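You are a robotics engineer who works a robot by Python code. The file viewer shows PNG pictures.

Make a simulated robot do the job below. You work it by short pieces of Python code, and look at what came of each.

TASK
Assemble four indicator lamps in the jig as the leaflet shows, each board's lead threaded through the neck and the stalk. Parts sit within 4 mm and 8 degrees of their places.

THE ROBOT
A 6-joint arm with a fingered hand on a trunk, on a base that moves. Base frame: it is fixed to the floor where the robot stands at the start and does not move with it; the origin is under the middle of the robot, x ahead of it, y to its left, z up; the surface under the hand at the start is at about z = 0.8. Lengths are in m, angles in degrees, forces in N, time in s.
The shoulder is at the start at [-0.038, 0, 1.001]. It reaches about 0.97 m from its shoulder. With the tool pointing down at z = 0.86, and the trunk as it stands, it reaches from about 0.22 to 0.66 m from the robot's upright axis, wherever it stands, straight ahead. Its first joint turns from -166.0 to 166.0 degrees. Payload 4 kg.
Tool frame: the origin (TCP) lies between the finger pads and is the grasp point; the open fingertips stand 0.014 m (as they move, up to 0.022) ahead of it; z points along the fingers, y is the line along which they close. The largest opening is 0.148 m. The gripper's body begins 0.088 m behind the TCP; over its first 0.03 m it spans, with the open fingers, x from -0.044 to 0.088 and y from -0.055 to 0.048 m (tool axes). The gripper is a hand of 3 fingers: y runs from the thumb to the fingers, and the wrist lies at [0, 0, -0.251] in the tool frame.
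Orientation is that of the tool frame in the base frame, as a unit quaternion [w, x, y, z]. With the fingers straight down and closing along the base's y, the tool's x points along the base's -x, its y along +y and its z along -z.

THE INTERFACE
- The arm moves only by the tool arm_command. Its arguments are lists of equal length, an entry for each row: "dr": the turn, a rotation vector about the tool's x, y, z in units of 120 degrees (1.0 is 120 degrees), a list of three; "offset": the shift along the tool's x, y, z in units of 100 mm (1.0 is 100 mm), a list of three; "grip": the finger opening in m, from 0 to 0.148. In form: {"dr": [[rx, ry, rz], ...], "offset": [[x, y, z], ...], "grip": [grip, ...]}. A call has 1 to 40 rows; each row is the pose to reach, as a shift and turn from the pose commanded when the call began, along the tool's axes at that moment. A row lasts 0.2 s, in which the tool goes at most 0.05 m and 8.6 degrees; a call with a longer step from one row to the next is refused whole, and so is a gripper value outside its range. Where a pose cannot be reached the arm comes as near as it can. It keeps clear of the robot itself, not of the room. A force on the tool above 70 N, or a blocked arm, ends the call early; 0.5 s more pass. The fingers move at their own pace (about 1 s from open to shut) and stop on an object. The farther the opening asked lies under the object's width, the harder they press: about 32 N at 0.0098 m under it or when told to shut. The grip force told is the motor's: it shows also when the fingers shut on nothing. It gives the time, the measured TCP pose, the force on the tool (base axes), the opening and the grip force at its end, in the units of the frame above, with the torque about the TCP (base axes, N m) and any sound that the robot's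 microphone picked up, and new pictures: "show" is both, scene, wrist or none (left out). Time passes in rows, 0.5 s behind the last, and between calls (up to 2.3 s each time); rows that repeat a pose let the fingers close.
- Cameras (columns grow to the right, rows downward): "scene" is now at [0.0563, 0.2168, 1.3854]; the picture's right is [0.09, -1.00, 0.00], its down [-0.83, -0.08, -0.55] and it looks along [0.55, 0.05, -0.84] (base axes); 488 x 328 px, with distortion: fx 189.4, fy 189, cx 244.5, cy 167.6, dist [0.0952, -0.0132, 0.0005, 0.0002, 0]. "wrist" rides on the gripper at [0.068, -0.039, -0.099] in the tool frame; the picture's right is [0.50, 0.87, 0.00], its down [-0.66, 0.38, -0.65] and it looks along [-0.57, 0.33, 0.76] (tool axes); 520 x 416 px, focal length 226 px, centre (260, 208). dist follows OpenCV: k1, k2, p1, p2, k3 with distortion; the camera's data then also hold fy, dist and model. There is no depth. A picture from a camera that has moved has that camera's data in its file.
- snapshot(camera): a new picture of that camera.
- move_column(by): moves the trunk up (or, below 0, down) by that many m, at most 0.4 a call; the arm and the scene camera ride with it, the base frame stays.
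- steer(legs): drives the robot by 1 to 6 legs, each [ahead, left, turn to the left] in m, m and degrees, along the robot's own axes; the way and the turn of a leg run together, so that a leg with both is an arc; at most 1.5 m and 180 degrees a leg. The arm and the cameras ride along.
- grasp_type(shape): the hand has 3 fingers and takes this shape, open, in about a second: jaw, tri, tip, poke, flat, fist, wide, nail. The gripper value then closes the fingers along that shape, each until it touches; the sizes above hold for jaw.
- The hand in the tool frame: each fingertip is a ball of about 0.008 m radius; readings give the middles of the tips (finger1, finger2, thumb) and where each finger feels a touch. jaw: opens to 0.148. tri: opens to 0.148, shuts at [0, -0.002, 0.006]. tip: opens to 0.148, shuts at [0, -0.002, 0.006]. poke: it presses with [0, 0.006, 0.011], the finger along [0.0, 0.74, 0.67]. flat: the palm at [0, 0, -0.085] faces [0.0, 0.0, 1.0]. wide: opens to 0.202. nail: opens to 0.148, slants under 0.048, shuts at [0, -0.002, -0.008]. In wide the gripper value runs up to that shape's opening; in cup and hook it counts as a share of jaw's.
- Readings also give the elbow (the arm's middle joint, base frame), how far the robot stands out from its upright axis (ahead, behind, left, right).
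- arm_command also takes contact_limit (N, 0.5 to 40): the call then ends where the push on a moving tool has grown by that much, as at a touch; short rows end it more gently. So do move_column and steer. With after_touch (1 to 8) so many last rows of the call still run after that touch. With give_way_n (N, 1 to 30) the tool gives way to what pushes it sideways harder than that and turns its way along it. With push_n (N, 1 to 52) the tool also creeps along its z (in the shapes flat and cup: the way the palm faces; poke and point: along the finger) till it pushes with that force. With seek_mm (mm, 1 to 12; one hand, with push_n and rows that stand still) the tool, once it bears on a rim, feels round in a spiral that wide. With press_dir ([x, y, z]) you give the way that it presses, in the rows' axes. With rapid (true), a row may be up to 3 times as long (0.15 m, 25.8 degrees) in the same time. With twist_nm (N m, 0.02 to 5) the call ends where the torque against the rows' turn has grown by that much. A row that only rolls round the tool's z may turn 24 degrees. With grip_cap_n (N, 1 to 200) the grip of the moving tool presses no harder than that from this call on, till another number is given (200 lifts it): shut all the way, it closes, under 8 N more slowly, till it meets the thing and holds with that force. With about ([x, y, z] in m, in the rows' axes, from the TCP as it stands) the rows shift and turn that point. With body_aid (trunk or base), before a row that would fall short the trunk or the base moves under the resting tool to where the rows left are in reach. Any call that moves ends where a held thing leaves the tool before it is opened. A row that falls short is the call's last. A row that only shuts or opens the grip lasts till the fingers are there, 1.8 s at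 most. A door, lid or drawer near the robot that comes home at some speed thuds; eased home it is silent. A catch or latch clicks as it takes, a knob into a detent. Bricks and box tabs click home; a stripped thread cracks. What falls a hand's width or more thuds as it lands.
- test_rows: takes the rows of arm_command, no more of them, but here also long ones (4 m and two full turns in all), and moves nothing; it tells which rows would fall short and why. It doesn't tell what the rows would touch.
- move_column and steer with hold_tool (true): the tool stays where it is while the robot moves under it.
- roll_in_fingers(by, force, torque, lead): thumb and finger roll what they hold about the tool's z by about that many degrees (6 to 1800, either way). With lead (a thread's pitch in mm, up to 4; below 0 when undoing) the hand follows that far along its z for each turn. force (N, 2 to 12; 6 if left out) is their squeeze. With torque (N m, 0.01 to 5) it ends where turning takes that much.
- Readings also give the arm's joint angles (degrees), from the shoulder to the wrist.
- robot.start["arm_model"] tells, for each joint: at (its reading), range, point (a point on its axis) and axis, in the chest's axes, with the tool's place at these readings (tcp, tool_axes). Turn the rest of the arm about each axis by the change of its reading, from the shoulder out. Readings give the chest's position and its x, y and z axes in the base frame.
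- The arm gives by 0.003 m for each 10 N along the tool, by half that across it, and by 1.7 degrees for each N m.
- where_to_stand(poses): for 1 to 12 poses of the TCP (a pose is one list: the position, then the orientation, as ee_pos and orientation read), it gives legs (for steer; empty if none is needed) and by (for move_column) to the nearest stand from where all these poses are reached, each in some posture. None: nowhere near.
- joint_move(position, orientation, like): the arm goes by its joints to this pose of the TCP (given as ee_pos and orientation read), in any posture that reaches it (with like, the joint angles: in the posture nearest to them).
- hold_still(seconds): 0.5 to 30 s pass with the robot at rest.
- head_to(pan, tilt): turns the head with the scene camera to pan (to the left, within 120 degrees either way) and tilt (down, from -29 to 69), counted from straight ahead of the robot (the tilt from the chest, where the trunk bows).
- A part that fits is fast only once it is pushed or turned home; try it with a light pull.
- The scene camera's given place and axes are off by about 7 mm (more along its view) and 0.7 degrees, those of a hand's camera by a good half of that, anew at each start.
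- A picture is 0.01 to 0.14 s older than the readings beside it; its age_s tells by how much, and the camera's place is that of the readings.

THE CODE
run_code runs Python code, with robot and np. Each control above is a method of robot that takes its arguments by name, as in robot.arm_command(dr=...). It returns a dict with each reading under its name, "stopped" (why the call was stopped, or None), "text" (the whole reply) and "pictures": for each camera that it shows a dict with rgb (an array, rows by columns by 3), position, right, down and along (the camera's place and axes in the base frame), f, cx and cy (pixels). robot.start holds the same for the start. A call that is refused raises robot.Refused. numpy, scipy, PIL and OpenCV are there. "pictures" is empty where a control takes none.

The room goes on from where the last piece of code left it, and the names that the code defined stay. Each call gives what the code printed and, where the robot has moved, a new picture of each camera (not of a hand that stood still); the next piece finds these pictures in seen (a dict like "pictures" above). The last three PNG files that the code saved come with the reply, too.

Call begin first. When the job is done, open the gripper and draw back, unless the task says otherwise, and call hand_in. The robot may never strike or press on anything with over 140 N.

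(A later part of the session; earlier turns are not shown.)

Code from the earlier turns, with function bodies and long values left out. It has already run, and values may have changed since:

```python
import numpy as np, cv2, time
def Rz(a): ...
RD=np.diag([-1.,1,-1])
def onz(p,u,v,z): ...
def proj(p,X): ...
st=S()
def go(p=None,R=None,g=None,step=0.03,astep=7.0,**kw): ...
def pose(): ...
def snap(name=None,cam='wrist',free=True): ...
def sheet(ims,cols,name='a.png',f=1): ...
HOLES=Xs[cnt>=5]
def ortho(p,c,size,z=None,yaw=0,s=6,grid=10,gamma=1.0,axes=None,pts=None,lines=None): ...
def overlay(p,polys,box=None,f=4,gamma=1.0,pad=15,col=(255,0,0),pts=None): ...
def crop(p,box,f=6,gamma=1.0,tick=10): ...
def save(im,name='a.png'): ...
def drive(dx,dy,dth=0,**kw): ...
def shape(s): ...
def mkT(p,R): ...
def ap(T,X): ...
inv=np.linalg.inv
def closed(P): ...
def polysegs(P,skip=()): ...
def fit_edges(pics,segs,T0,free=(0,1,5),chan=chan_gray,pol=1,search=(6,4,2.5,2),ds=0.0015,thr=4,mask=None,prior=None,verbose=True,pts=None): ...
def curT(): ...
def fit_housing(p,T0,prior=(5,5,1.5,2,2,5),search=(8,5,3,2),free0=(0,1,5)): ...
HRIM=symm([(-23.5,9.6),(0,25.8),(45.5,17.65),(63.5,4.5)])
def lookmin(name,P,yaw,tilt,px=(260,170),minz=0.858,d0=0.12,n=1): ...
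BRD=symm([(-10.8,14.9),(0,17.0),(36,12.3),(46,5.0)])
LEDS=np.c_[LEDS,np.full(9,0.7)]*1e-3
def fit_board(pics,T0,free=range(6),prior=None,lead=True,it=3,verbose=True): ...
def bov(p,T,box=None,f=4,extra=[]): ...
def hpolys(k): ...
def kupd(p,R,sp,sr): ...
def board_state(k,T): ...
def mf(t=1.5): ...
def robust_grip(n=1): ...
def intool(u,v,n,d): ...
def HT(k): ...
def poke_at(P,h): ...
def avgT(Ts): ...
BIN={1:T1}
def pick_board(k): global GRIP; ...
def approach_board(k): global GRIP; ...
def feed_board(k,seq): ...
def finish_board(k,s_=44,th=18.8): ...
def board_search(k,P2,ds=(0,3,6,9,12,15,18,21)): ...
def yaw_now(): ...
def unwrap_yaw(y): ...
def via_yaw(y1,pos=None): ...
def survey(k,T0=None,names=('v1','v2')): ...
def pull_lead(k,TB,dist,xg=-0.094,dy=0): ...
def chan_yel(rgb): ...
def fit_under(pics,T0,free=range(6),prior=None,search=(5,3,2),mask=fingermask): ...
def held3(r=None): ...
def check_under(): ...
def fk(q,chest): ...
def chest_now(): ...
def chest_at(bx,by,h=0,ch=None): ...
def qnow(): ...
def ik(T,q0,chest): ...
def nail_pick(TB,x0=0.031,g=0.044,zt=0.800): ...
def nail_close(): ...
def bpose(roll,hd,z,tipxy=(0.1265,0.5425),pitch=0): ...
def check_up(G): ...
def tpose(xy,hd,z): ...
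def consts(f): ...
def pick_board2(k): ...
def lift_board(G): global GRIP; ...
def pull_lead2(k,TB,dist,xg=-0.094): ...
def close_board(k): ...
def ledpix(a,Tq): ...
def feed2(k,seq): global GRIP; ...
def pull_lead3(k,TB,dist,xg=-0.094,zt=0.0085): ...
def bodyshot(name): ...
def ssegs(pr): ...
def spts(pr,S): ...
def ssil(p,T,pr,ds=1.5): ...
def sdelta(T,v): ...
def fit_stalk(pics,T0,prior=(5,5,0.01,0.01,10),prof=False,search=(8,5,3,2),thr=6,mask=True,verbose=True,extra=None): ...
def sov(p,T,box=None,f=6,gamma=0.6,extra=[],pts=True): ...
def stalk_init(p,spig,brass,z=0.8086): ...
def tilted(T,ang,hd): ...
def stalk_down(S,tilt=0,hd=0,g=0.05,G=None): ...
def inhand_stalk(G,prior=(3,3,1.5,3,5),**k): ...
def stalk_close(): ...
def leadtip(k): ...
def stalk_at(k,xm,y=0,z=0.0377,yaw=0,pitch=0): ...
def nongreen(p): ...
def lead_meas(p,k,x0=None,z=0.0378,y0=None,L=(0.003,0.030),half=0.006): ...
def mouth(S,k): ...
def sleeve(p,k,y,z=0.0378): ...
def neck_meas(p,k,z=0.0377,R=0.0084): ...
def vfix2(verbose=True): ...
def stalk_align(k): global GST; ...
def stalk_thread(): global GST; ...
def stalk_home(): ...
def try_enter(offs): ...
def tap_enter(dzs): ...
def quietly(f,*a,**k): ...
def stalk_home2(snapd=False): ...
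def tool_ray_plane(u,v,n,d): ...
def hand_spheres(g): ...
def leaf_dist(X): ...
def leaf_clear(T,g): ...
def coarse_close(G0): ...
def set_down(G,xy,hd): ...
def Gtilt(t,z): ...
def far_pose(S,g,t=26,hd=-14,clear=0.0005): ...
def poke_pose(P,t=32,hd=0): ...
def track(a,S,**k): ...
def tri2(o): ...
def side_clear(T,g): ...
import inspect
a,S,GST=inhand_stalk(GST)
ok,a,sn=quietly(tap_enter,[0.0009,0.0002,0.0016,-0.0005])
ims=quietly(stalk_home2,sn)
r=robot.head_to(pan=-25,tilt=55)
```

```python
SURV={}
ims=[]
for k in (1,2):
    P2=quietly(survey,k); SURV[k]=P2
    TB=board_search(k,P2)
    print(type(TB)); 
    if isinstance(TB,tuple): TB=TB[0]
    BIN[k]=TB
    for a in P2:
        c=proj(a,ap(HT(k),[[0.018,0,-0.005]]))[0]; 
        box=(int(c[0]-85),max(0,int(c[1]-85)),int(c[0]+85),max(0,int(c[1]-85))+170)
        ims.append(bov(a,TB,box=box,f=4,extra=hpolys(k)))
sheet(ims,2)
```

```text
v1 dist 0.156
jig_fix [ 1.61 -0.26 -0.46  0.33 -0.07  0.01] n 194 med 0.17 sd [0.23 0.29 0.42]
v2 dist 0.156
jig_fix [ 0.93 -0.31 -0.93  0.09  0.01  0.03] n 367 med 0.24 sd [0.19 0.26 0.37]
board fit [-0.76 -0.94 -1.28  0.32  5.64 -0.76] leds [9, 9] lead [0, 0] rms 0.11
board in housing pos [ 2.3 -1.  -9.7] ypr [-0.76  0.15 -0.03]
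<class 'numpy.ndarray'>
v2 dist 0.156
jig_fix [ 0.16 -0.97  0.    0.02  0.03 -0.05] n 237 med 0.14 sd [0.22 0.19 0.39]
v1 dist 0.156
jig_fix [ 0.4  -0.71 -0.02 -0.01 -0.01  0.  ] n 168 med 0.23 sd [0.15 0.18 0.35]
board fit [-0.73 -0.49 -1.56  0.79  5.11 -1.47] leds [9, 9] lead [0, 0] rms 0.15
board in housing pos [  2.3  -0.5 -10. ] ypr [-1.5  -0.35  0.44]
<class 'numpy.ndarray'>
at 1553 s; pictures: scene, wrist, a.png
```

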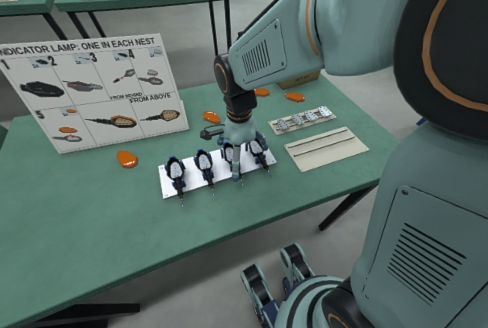

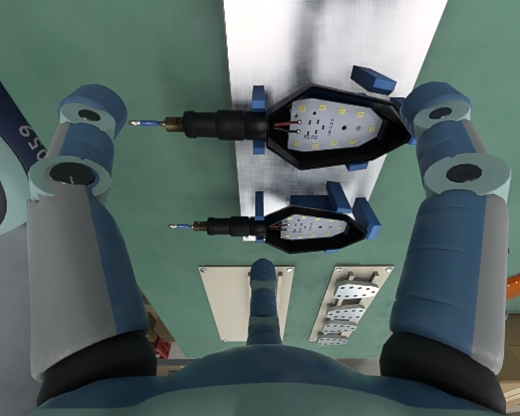

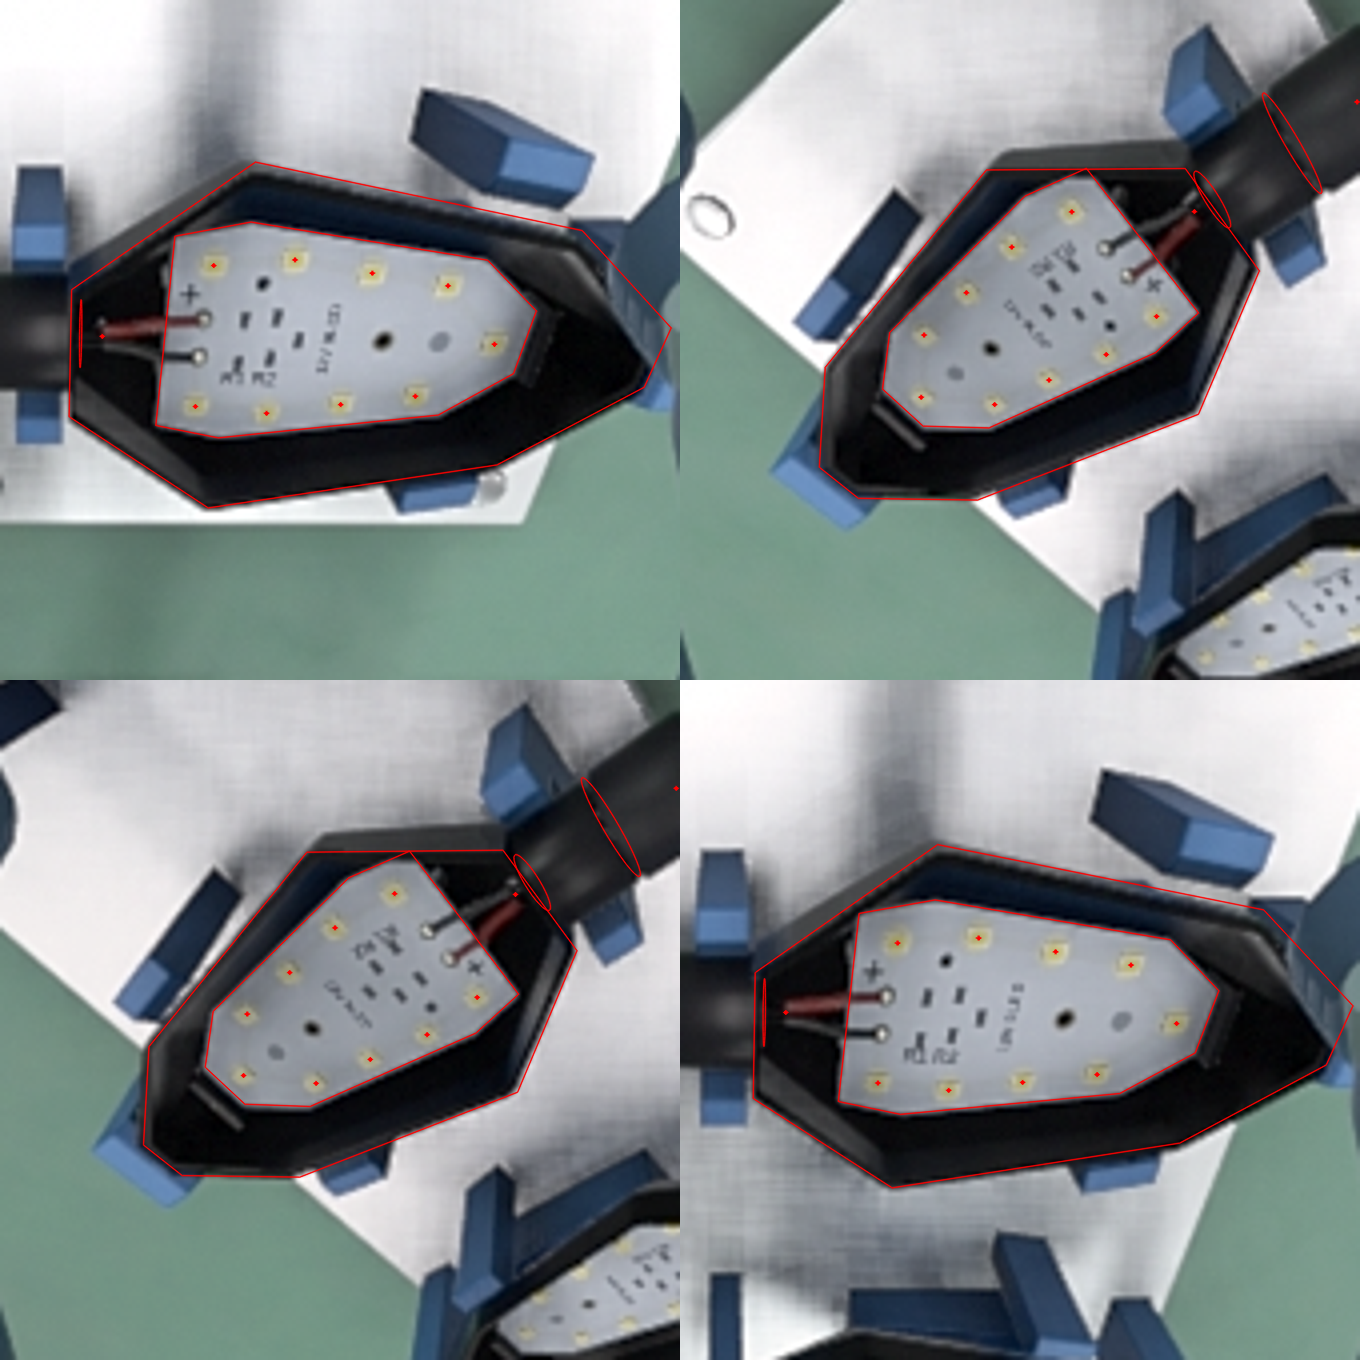

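```python
ims=[]
for k in (3,4):
    P2=quietly(survey,k); SURV[k]=P2
    TB=board_search(k,P2)
    BIN[k]=TB
    for a in P2:
        c=proj(a,ap(HT(k),[[0.018,0,-0.005]]))[0]; 
        box=(int(c[0]-85),max(0,int(c[1]-85)),int(c[0]+85),max(0,int(c[1]-85))+170)
        ims.append(bov(a,TB,box=box,f=4,extra=hpolys(k)))
sheet(ims,2)
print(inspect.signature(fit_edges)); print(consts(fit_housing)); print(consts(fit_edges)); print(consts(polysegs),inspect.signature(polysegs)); print(HRIM)
```

```text
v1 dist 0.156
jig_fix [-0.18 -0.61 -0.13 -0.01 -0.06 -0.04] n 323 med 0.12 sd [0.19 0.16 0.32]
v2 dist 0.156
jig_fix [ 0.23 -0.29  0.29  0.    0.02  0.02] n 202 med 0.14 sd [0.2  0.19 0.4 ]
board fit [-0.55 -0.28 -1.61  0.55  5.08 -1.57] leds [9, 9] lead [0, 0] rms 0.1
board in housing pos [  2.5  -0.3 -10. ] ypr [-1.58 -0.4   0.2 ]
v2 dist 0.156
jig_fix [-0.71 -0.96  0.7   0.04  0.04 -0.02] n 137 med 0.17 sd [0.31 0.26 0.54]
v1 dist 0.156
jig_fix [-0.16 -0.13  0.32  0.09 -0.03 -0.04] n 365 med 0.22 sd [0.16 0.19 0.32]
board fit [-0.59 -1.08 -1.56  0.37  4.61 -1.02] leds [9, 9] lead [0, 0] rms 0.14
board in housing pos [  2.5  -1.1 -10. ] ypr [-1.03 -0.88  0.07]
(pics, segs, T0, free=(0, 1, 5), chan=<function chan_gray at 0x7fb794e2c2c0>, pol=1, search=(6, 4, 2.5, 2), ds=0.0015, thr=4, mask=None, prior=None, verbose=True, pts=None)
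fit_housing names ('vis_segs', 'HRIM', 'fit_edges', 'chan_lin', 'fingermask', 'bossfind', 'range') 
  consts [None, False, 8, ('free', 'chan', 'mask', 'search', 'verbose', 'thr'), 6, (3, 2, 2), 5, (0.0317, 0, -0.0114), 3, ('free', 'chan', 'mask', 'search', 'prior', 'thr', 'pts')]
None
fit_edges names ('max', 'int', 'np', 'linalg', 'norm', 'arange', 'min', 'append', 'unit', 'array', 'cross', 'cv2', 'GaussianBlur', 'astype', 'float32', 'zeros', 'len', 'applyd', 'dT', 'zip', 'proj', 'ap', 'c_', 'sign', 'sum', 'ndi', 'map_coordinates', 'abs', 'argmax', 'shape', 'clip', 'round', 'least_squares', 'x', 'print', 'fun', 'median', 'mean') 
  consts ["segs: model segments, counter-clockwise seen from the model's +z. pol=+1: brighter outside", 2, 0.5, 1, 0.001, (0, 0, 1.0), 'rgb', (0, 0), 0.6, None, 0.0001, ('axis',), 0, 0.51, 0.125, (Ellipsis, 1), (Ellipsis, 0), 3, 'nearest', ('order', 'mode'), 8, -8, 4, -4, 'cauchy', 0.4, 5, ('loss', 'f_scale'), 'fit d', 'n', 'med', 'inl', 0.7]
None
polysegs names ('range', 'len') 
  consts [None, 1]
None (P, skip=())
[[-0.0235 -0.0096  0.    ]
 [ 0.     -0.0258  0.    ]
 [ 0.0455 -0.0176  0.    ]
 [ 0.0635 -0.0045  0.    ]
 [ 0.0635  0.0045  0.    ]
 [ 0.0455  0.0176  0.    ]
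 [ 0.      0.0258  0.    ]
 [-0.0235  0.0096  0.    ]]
at 1567 s; pictures: scene, wrist, a.png
```

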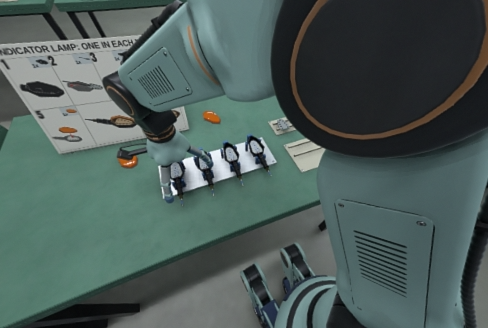

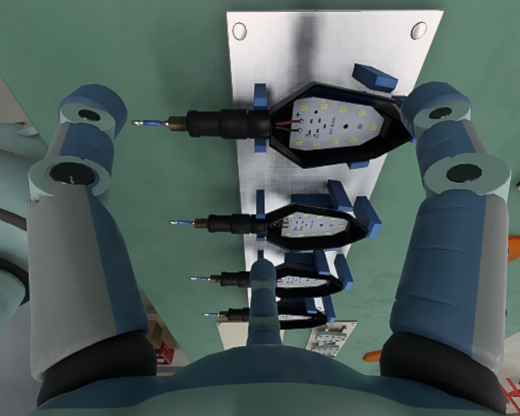

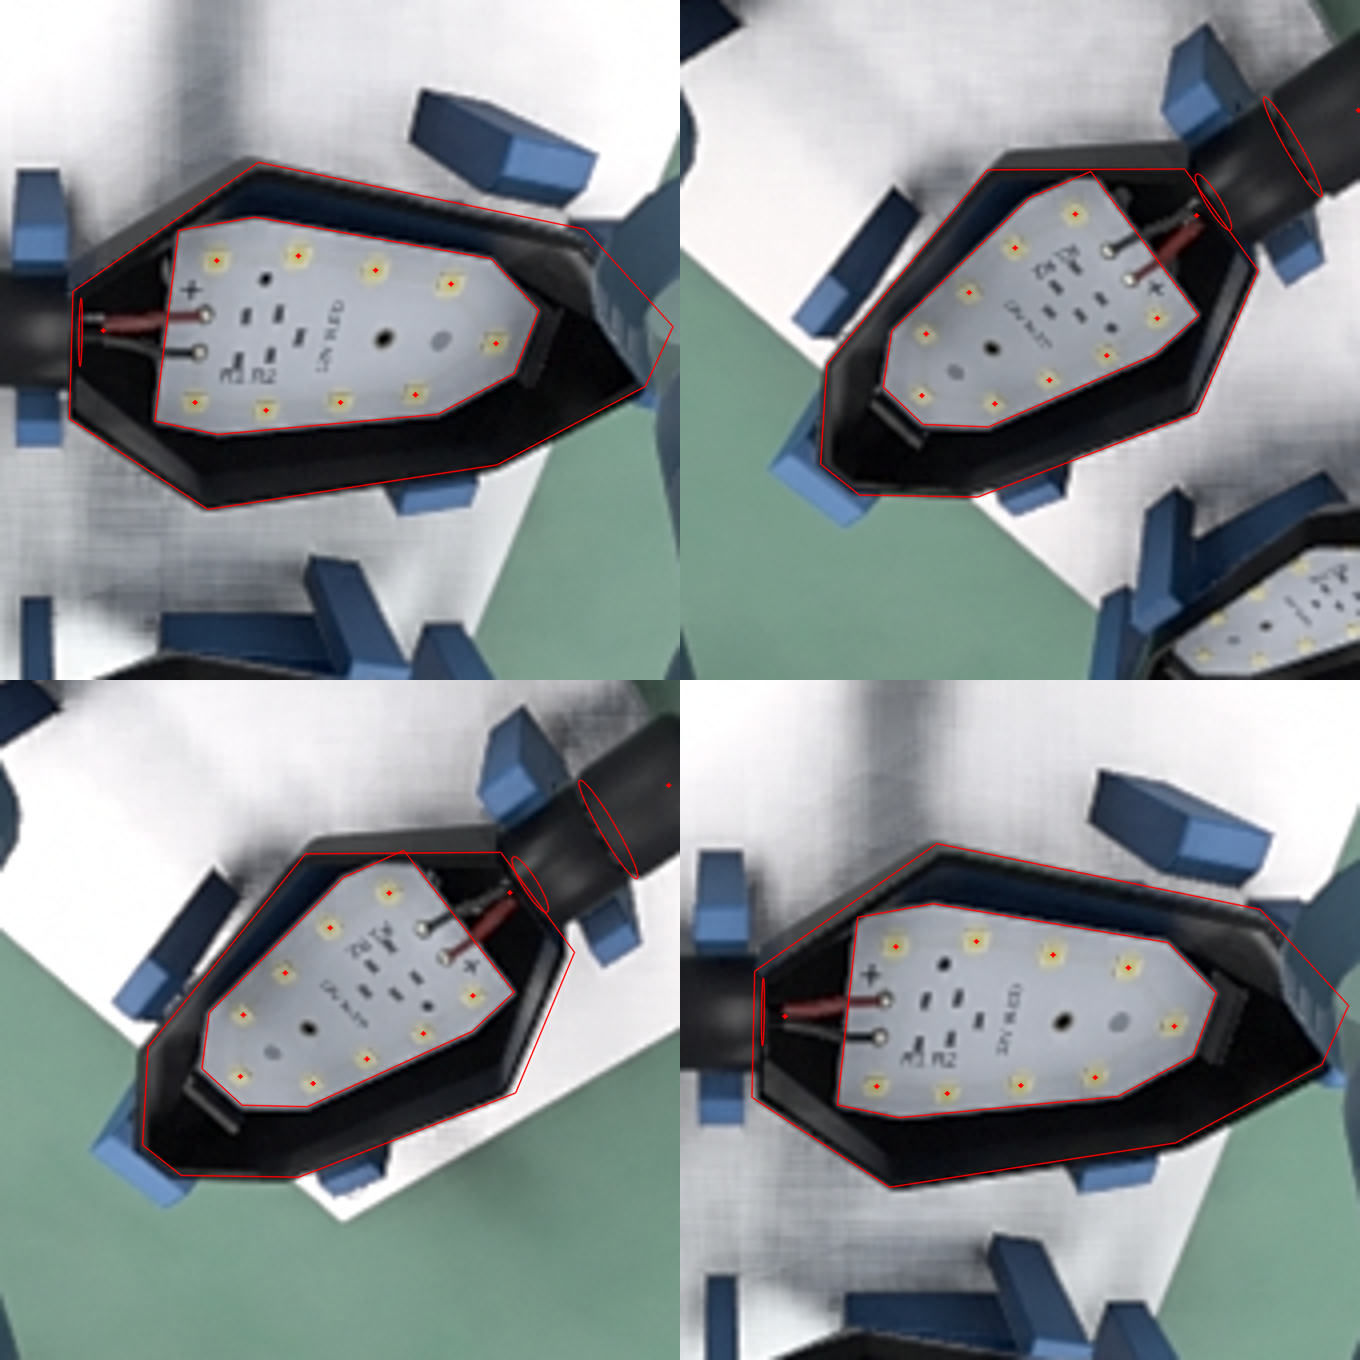

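```python
p,R=pose(); go(np.r_[p[:2],0.93],R,0.148,quiet=True)
go(np.array([0.40,0.0,0.93]),R,0.148,quiet=True)
RV={}
C=np.array([0.431,-0.073,0.812])
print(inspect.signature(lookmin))
RV['a']=lookmin('ra',C,-123,0,(260,130),minz=0.85,n=1)
save(np.hstack([crop(RV['a'],(130,0,390,260),4)]) if False else RV['a']['rgb'])
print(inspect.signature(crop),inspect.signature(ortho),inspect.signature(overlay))
```

```text
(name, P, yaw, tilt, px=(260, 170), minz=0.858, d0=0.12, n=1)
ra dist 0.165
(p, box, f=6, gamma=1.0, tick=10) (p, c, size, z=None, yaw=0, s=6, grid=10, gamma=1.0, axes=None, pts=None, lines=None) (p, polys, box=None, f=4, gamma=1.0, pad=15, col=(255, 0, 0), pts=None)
at 1573 s; pictures: scene, wrist, a.png
```

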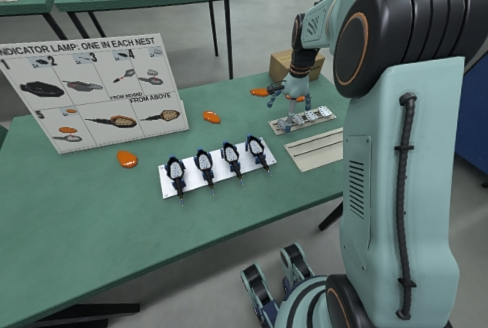

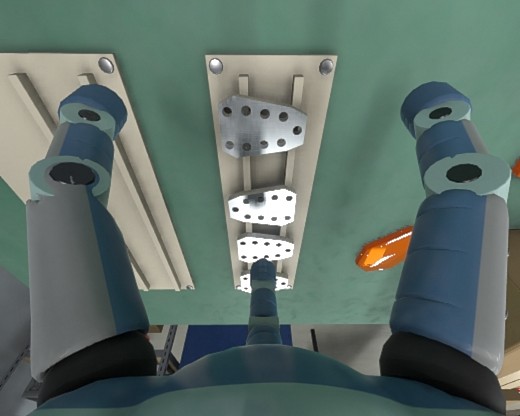

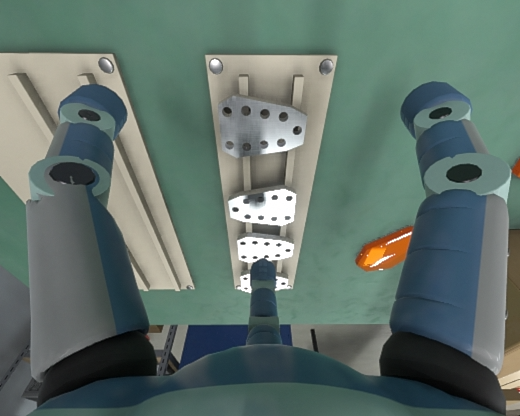

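```python
RV['b']=lookmin('rb',C,-123,25,(260,130),minz=0.85,n=1)
print(RV['b']['along'],RV['b']['position'])
RV['c']=lookmin('rc',C,-200,0,(260,130),minz=0.85,n=1)
ims=[]
for k in 'abc':
    a=RV[k]; c=proj(a,C[None])[0]; ims.append(crop(a,(int(c[0]-65),int(c[1]-55),int(c[0]+65),int(c[1]+55)),f=7))
sheet(ims,2)
```

```text
rb dist 0.21
[-0.0178 -0.2738 -0.9616] [ 0.4295 -0.0884  1.0197]
rc dist 0.165
at 1580 s; pictures: scene, wrist, a.png
```

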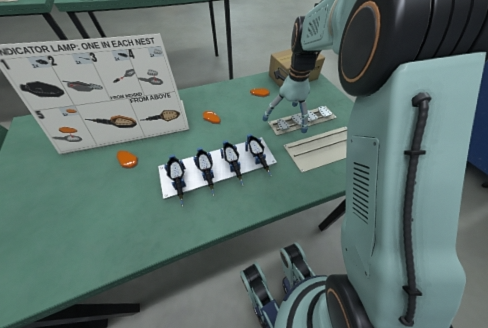

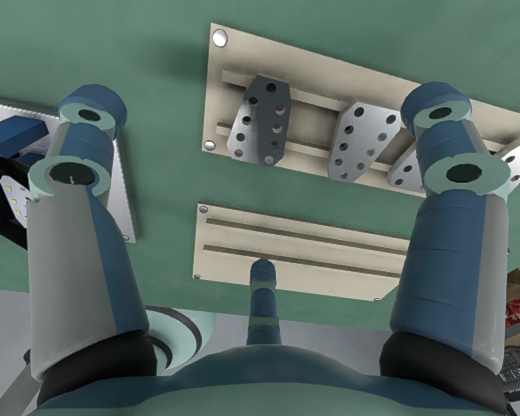

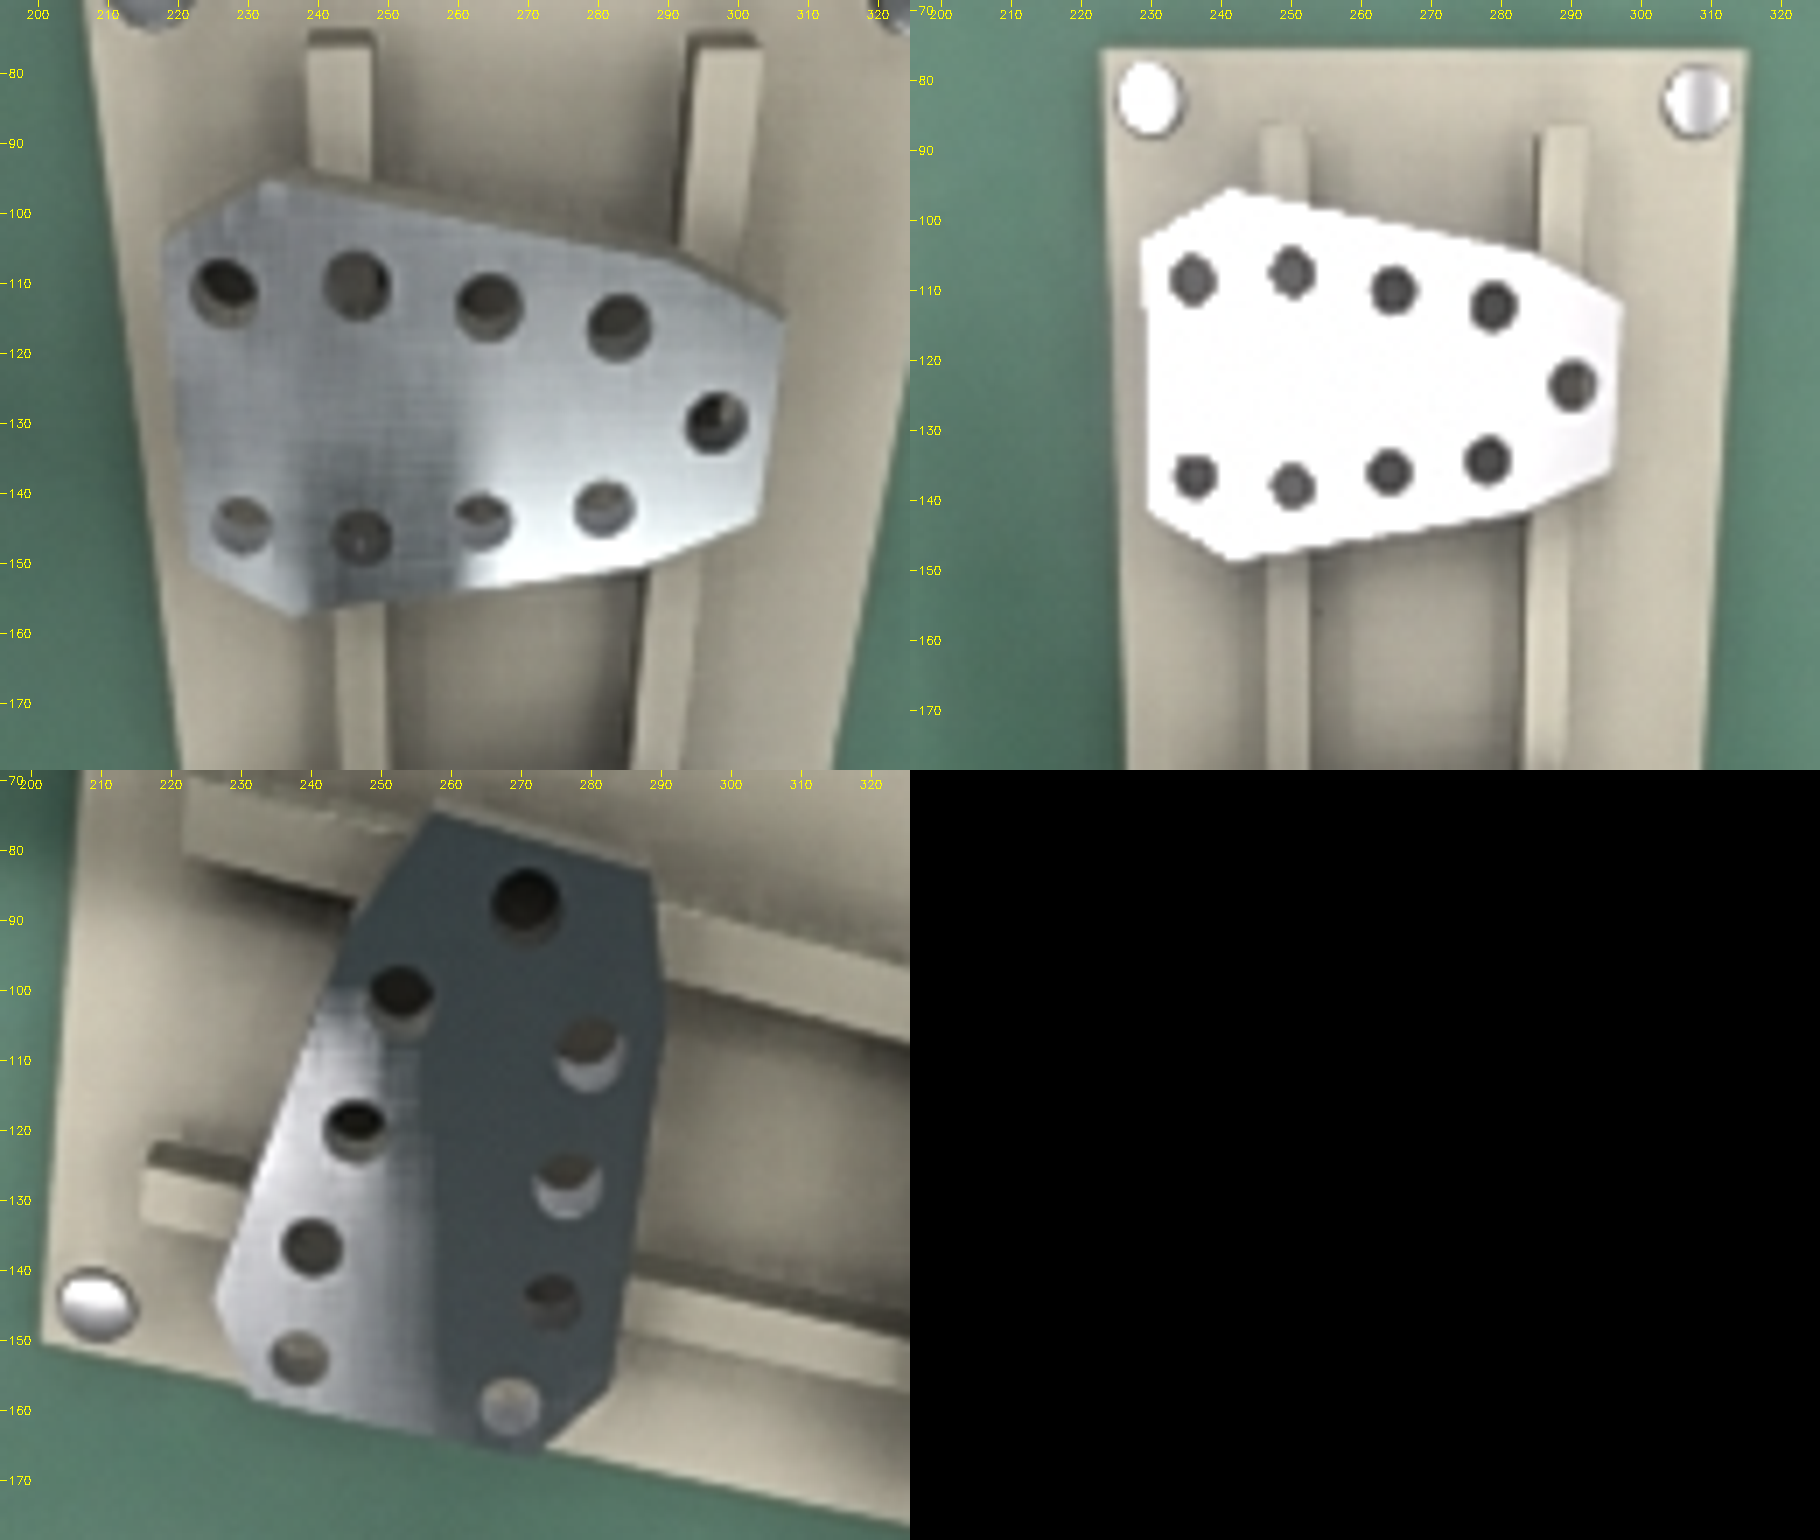

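```python
def P3(a,uv,z): return np.ravel(onz(a,uv,z))
b=RV['b']; a_=RV['a']; c_=RV['c']
hb=[(236.0,108.5),(236.3,136.5),(250.0,107.3),(250.2,138.0),(264.7,110.0),(264.0,136.0),(279.0,112.2),(278.2,134.3),(290.3,123.5)]
ha=[(226.5,111.4),(229.0,144.5),(245.6,110.3),(246.2,146.3),(264.4,113.3),(263.4,144.0),(283.0,116.2),(281.0,142.1),(297.0,129.9)]
hc=[(238.4,152.5),(268.4,159.4),(240.1,136.8),(274.4,144.5),(246.4,120.2),(276.7,128.0),(253.0,101.9),(279.7,109.0),(270.9,88.3)]
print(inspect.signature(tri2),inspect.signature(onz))
def tri(views,uvs):
    A=np.zeros((3,3)); B=np.zeros(3)
    for v,uv in zip(views,uvs):
        d=np.array(v['along'])+np.array(v['right'])*(uv[0]-v['cx'])/v['f']+np.array(v['down'])*(uv[1]-v['cy'])/v['f']; d/=np.linalg.norm(d)
        M=np.eye(3)-np.outer(d,d); A+=M; B+=M@np.array(v['position'])
    return np.linalg.solve(A,B)
H3=np.array([tri([b,a_,c_],[u1,u2,u3]) for u1,u2,u3 in zip(hb,ha,hc)]); print((H3*1e3).round(1))
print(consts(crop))
print((np.array([P3(b,u,0.8165) for u in hb])*1e3).round(1))
```

```text
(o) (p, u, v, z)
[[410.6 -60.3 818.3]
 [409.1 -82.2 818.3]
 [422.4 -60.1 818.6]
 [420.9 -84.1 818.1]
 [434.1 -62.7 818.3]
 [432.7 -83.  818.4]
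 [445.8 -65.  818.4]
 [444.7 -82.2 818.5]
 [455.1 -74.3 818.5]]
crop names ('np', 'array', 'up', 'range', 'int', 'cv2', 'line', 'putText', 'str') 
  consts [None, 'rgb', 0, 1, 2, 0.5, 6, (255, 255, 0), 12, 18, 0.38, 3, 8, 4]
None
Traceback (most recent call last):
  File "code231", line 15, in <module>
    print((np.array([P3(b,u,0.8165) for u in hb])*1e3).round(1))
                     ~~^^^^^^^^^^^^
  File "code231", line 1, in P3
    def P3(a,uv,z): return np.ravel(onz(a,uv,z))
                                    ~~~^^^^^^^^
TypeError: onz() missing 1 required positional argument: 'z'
at 1580 s; pictures: none, as the robot has not moved
```

```python
import types
users=[n for n,f in list(globals().items()) if isinstance(f,types.FunctionType) and any(x in f.__code__.co_names for x in ('tri','P3'))]; print(users)
def P3z(a,uv,z): return np.ravel(onz(a,uv[0],uv[1],z))
from scipy.optimize import least_squares
LX=LEDS.copy(); LX[:,2]=0
# order of my clicks: +y first
def res(x,views,obs):
    T=mkT(x[:3],Rz(x[3])); out=[]
    for v,o in zip(views,obs): out.append((proj(v,ap(T,LX))-np.array(o)).ravel())
    return np.concatenate(out)
for off in (0,-0.5):
  for v,o in ((b,hb),(a_,ha),(c_,hc)):
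    s=least_squares(res,[0.414,-0.0715,0.817,-4],args=([v],[np.array(o)+off])); print(off,(s.x*[1e3,1e3,1e3,1]).round(1),np.sqrt(np.mean(s.fun**2)).round(2))
s=least_squares(res,[0.414,-0.0715,0.817,-4],args=([b],[np.array(hb)])); Tb=mkT(s.x[:3],Rz(s.x[3]))
cb=[(228.5,103.0),(241.5,95.4),(285.0,104.9),(297.4,112.0),(296.1,135.5),(283.8,141.8),(242.0,148.8),(229.6,141.4)]
print((ap(inv(Tb),np.array([P3z(b,u,s.x[2]) for u in cb]))*1e3).round(1))
s=least_squares(res,[0.414,-0.0715,0.817,-4],args=([a_],[np.array(ha)])); Ta=mkT(s.x[:3],Rz(s.x[3]))
ca=[(217.7,104.0),(232.3,95.0),(291.2,107.0),(306.6,115.5),(302.8,143.6),(287.5,150.5),(237.0,157.8),(221.7,149.9)]
print((ap(inv(Ta),np.array([P3z(a_,u,s.x[2]) for u in ca]))*1e3).round(1))
s=least_squares(res,[0.414,-0.0715,0.817,-4],args=([c_],[np.array(hc)])); Tc=mkT(s.x[:3],Rz(s.x[3]))
cc=[(231.6,158.2),(226.2,144.0),(246.5,89.5),(257.3,74.6),(288.5,83.5),(290.8,103.0),(282.6,156.5),(272.0,166.6)]
print((ap(inv(Tc),np.array([P3z(c_,u,s.x[2]) for u in cc]))*1e3).round(1))
```

```text
['T']
0 [414.6 -71.2 817.5  -3.8] 0.11
0 [414.  -72.3 817.   -3.8] 0.1
0 [414.  -71.8 816.5  -3.9] 0.15
-0.5 [414.2 -70.8 817.4  -3.8] 0.11
-0.5 [413.7 -72.1 816.7  -3.8] 0.11
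-0.5 [414.1 -71.4 816.1  -4. ] 0.15
[[-10.7  15.2   0. ]
 [ -0.   21.    0. ]
 [ 35.8  14.4   0. ]
 [ 46.3   9.1   0. ]
 [ 46.4  -9.5   0. ]
 [ 36.1 -14.8   0. ]
 [  0.1 -21.2   0. ]
 [-10.5 -15.2   0. ]]
[[ -9.8  15.4   0. ]
 [ -0.5  20.7   0. ]
 [ 35.6  14.4   0. ]
 [ 45.9   9.4   0. ]
 [ 46.2  -9.6   0. ]
 [ 36.2 -14.9   0. ]
 [  0.3 -21.2   0. ]
 [-10.1 -15.1   0. ]]
[[-10.4  15.1   0. ]
 [ -0.4  20.6   0. ]
 [ 36.9  13.9   0. ]
 [ 46.    9.5   0. ]
 [ 46.   -9.3   0. ]
 [ 36.  -14.2   0. ]
 [ -0.1 -20.5   0. ]
 [ -9.9 -15.3   0. ]]
at 1580 s; pictures: none, as the robot has not moved
```

```python
RFL=np.array([(-10.3,-15.2,0),(0,-20.9,0),(36,-14.5,0),(46.1,-9.4,0),(46.1,9.4,0),(36,14.5,0),(0,20.9,0),(-10.3,15.2,0)])*1e-3
def zc(c,r,n=24): 
    t=np.linspace(0,2*np.pi,n+1); return np.array(c)+np.c_[r*np.cos(t),r*np.sin(t),0*t]
def rov(a,T,box=None,f=8,t=0.004,extra=[]):
    pol=[ap(T,closed(RFL))]+[ap(T,zc(h,0.003)) for h in LX]
    if t: pol+=[ap(T,closed(RFL)-[0,0,t])]
    return overlay(a,pol+list(extra),box=box,f=f)
ims=[]
for v,T_ in ((a_,Ta),(c_,Tc)):
    for t in (0.004,0.006):
        pol=[ap(T_,zc(h-[0,0,t],0.003)) for h in LX]+[ap(T_,closed(RFL)-[0,0,t])]
        ims.append(overlay(v,pol,box=(210,70,315,170),f=9))
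sheet(ims,2)
```

```text
at 1580 s; pictures: a.png
```

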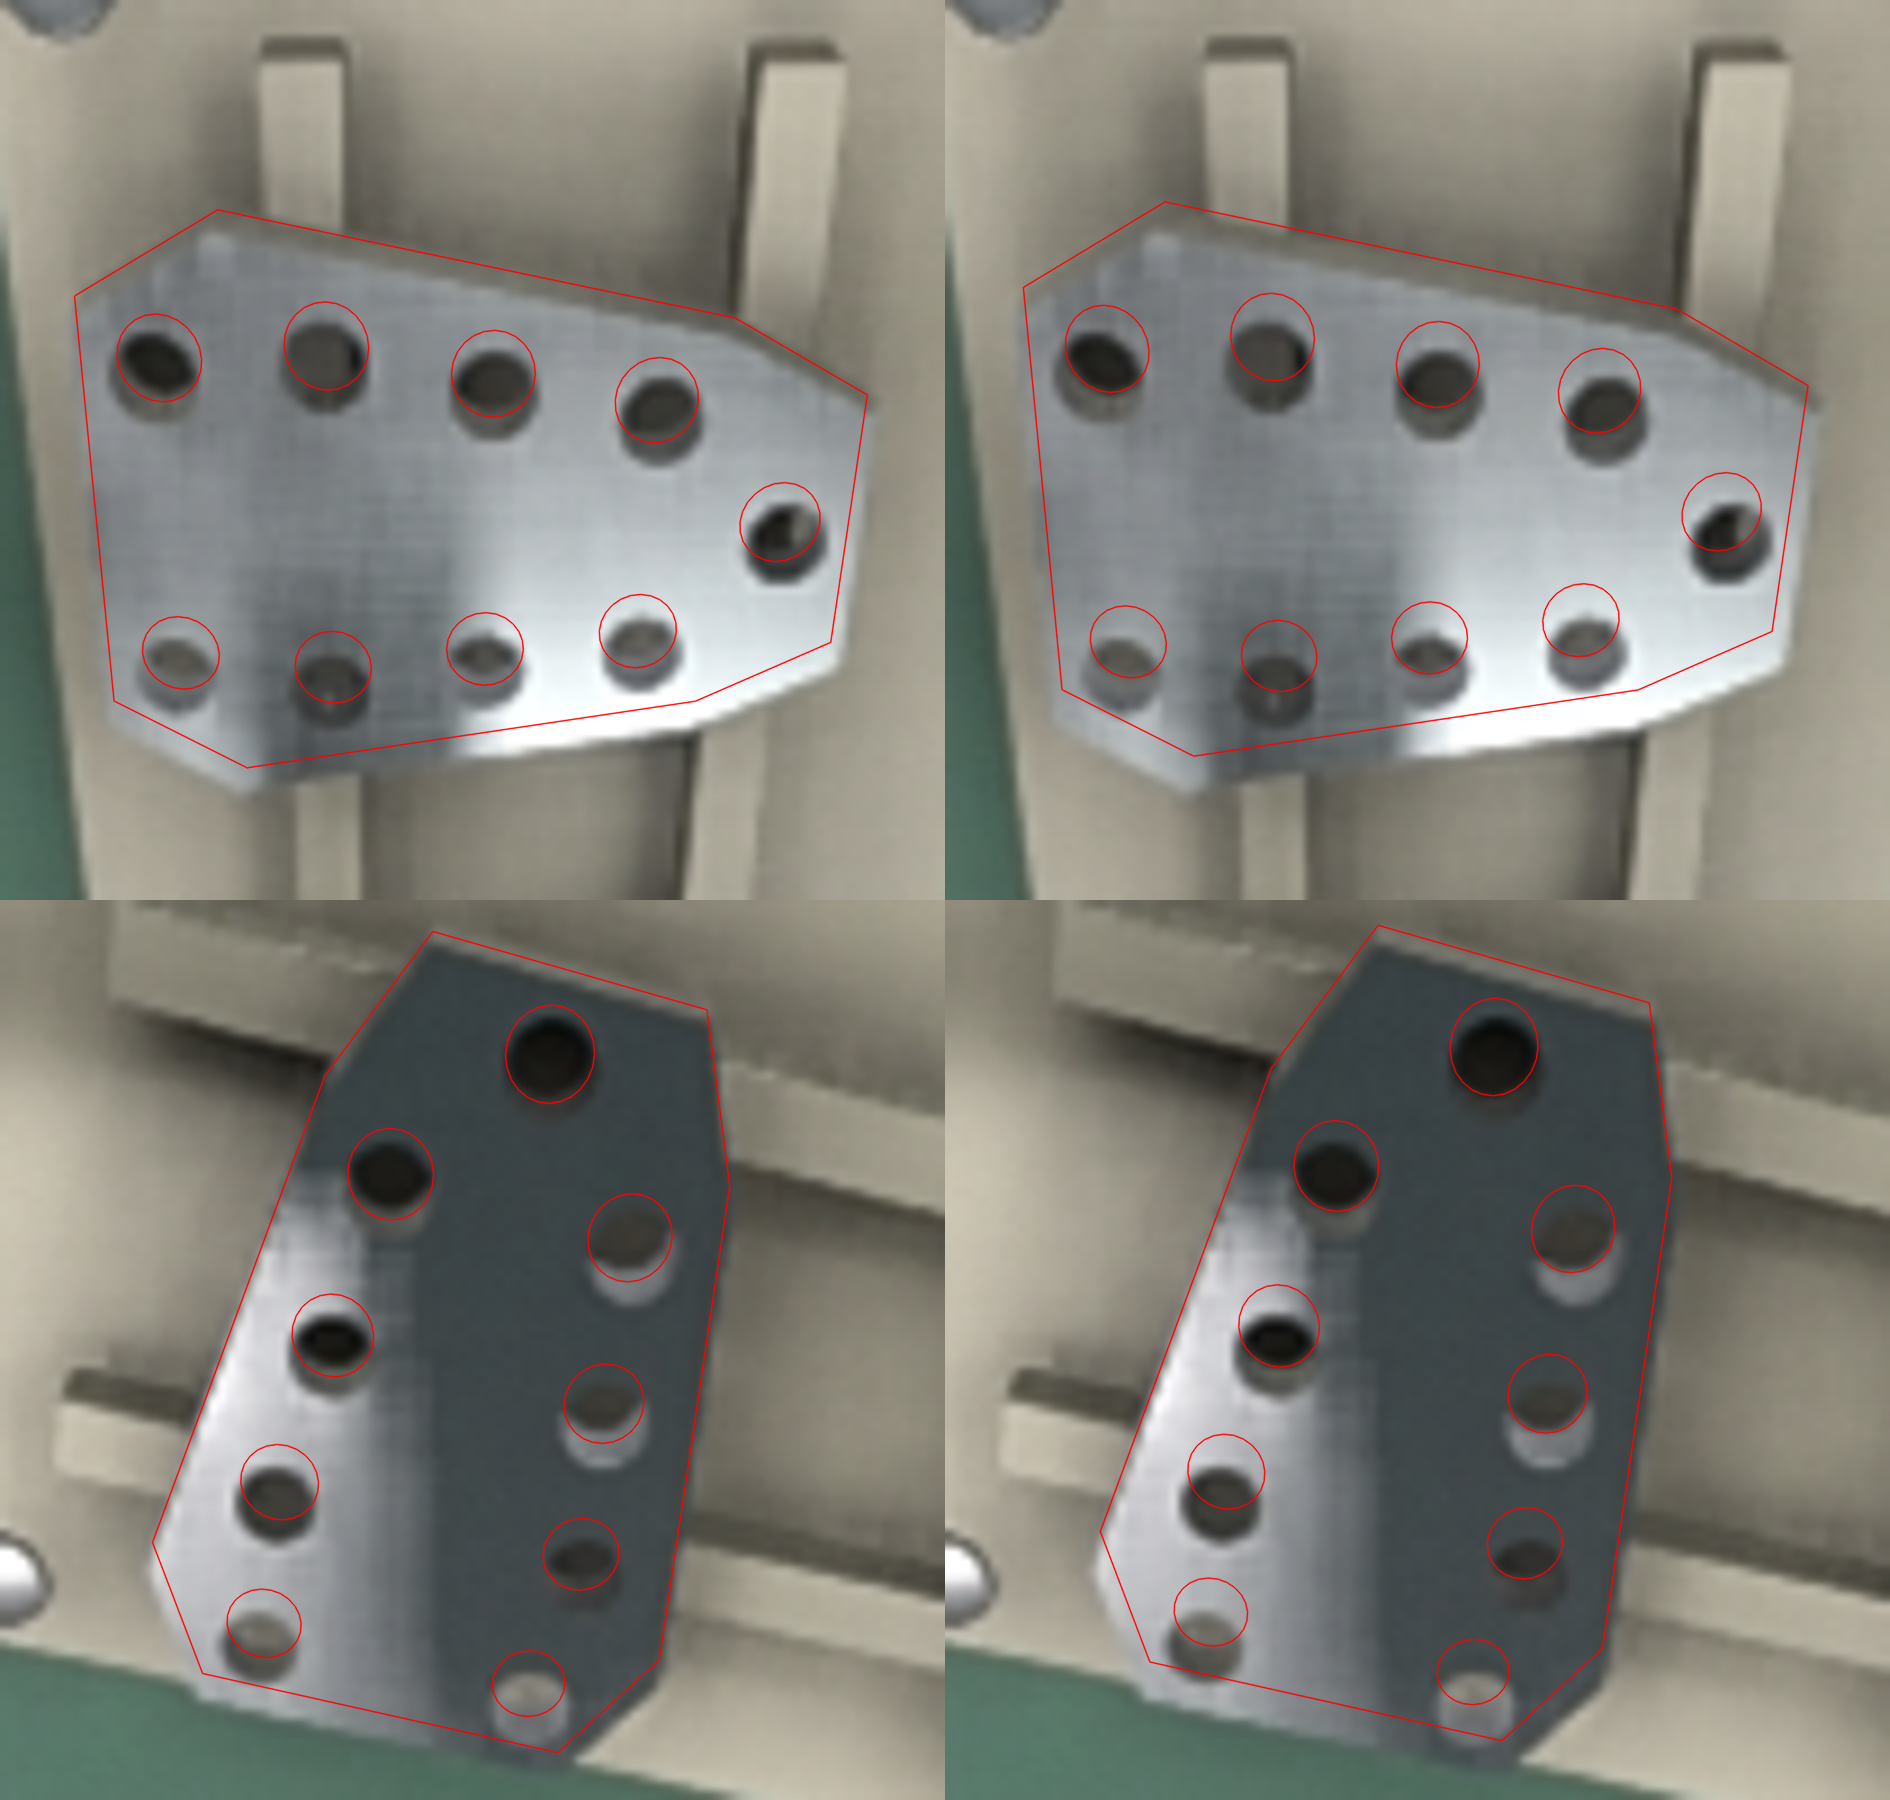

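```python
p,R=pose(); go(np.array([0.43,-0.07,0.90]),Rz(-160)@RD,0.148,quiet=True)
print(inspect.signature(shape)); shape('nail')
ims=[]
for g in (0.07,0.06,0.054,0.048,0.044,0.040,0.034):
    r=go(g=g,quiet=True); r=robot.hold_still(seconds=0.5); F=np.array(r['fingertips'])*1e3; print(g,r['width'],np.hypot(F[:,0],F[:,1]).round(1),F[:,2].round(1))
    if g in (0.06,0.048,0.040): ims.append(crop(snap(),(160,110,370,270),f=4))
sheet(ims,2)
```

```text
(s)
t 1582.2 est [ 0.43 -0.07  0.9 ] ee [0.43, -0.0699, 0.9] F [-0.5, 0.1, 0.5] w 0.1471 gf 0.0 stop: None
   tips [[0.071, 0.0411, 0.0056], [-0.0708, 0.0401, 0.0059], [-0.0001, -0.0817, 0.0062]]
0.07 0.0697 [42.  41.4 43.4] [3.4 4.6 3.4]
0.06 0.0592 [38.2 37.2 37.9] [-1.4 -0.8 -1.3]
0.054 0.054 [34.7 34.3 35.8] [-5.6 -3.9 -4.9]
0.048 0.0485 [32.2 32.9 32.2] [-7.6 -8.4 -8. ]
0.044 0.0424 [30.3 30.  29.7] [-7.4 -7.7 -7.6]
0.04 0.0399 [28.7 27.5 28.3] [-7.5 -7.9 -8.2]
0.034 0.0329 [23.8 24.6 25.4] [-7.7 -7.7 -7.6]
at 1594 s; pictures: scene, wrist, a.png
```

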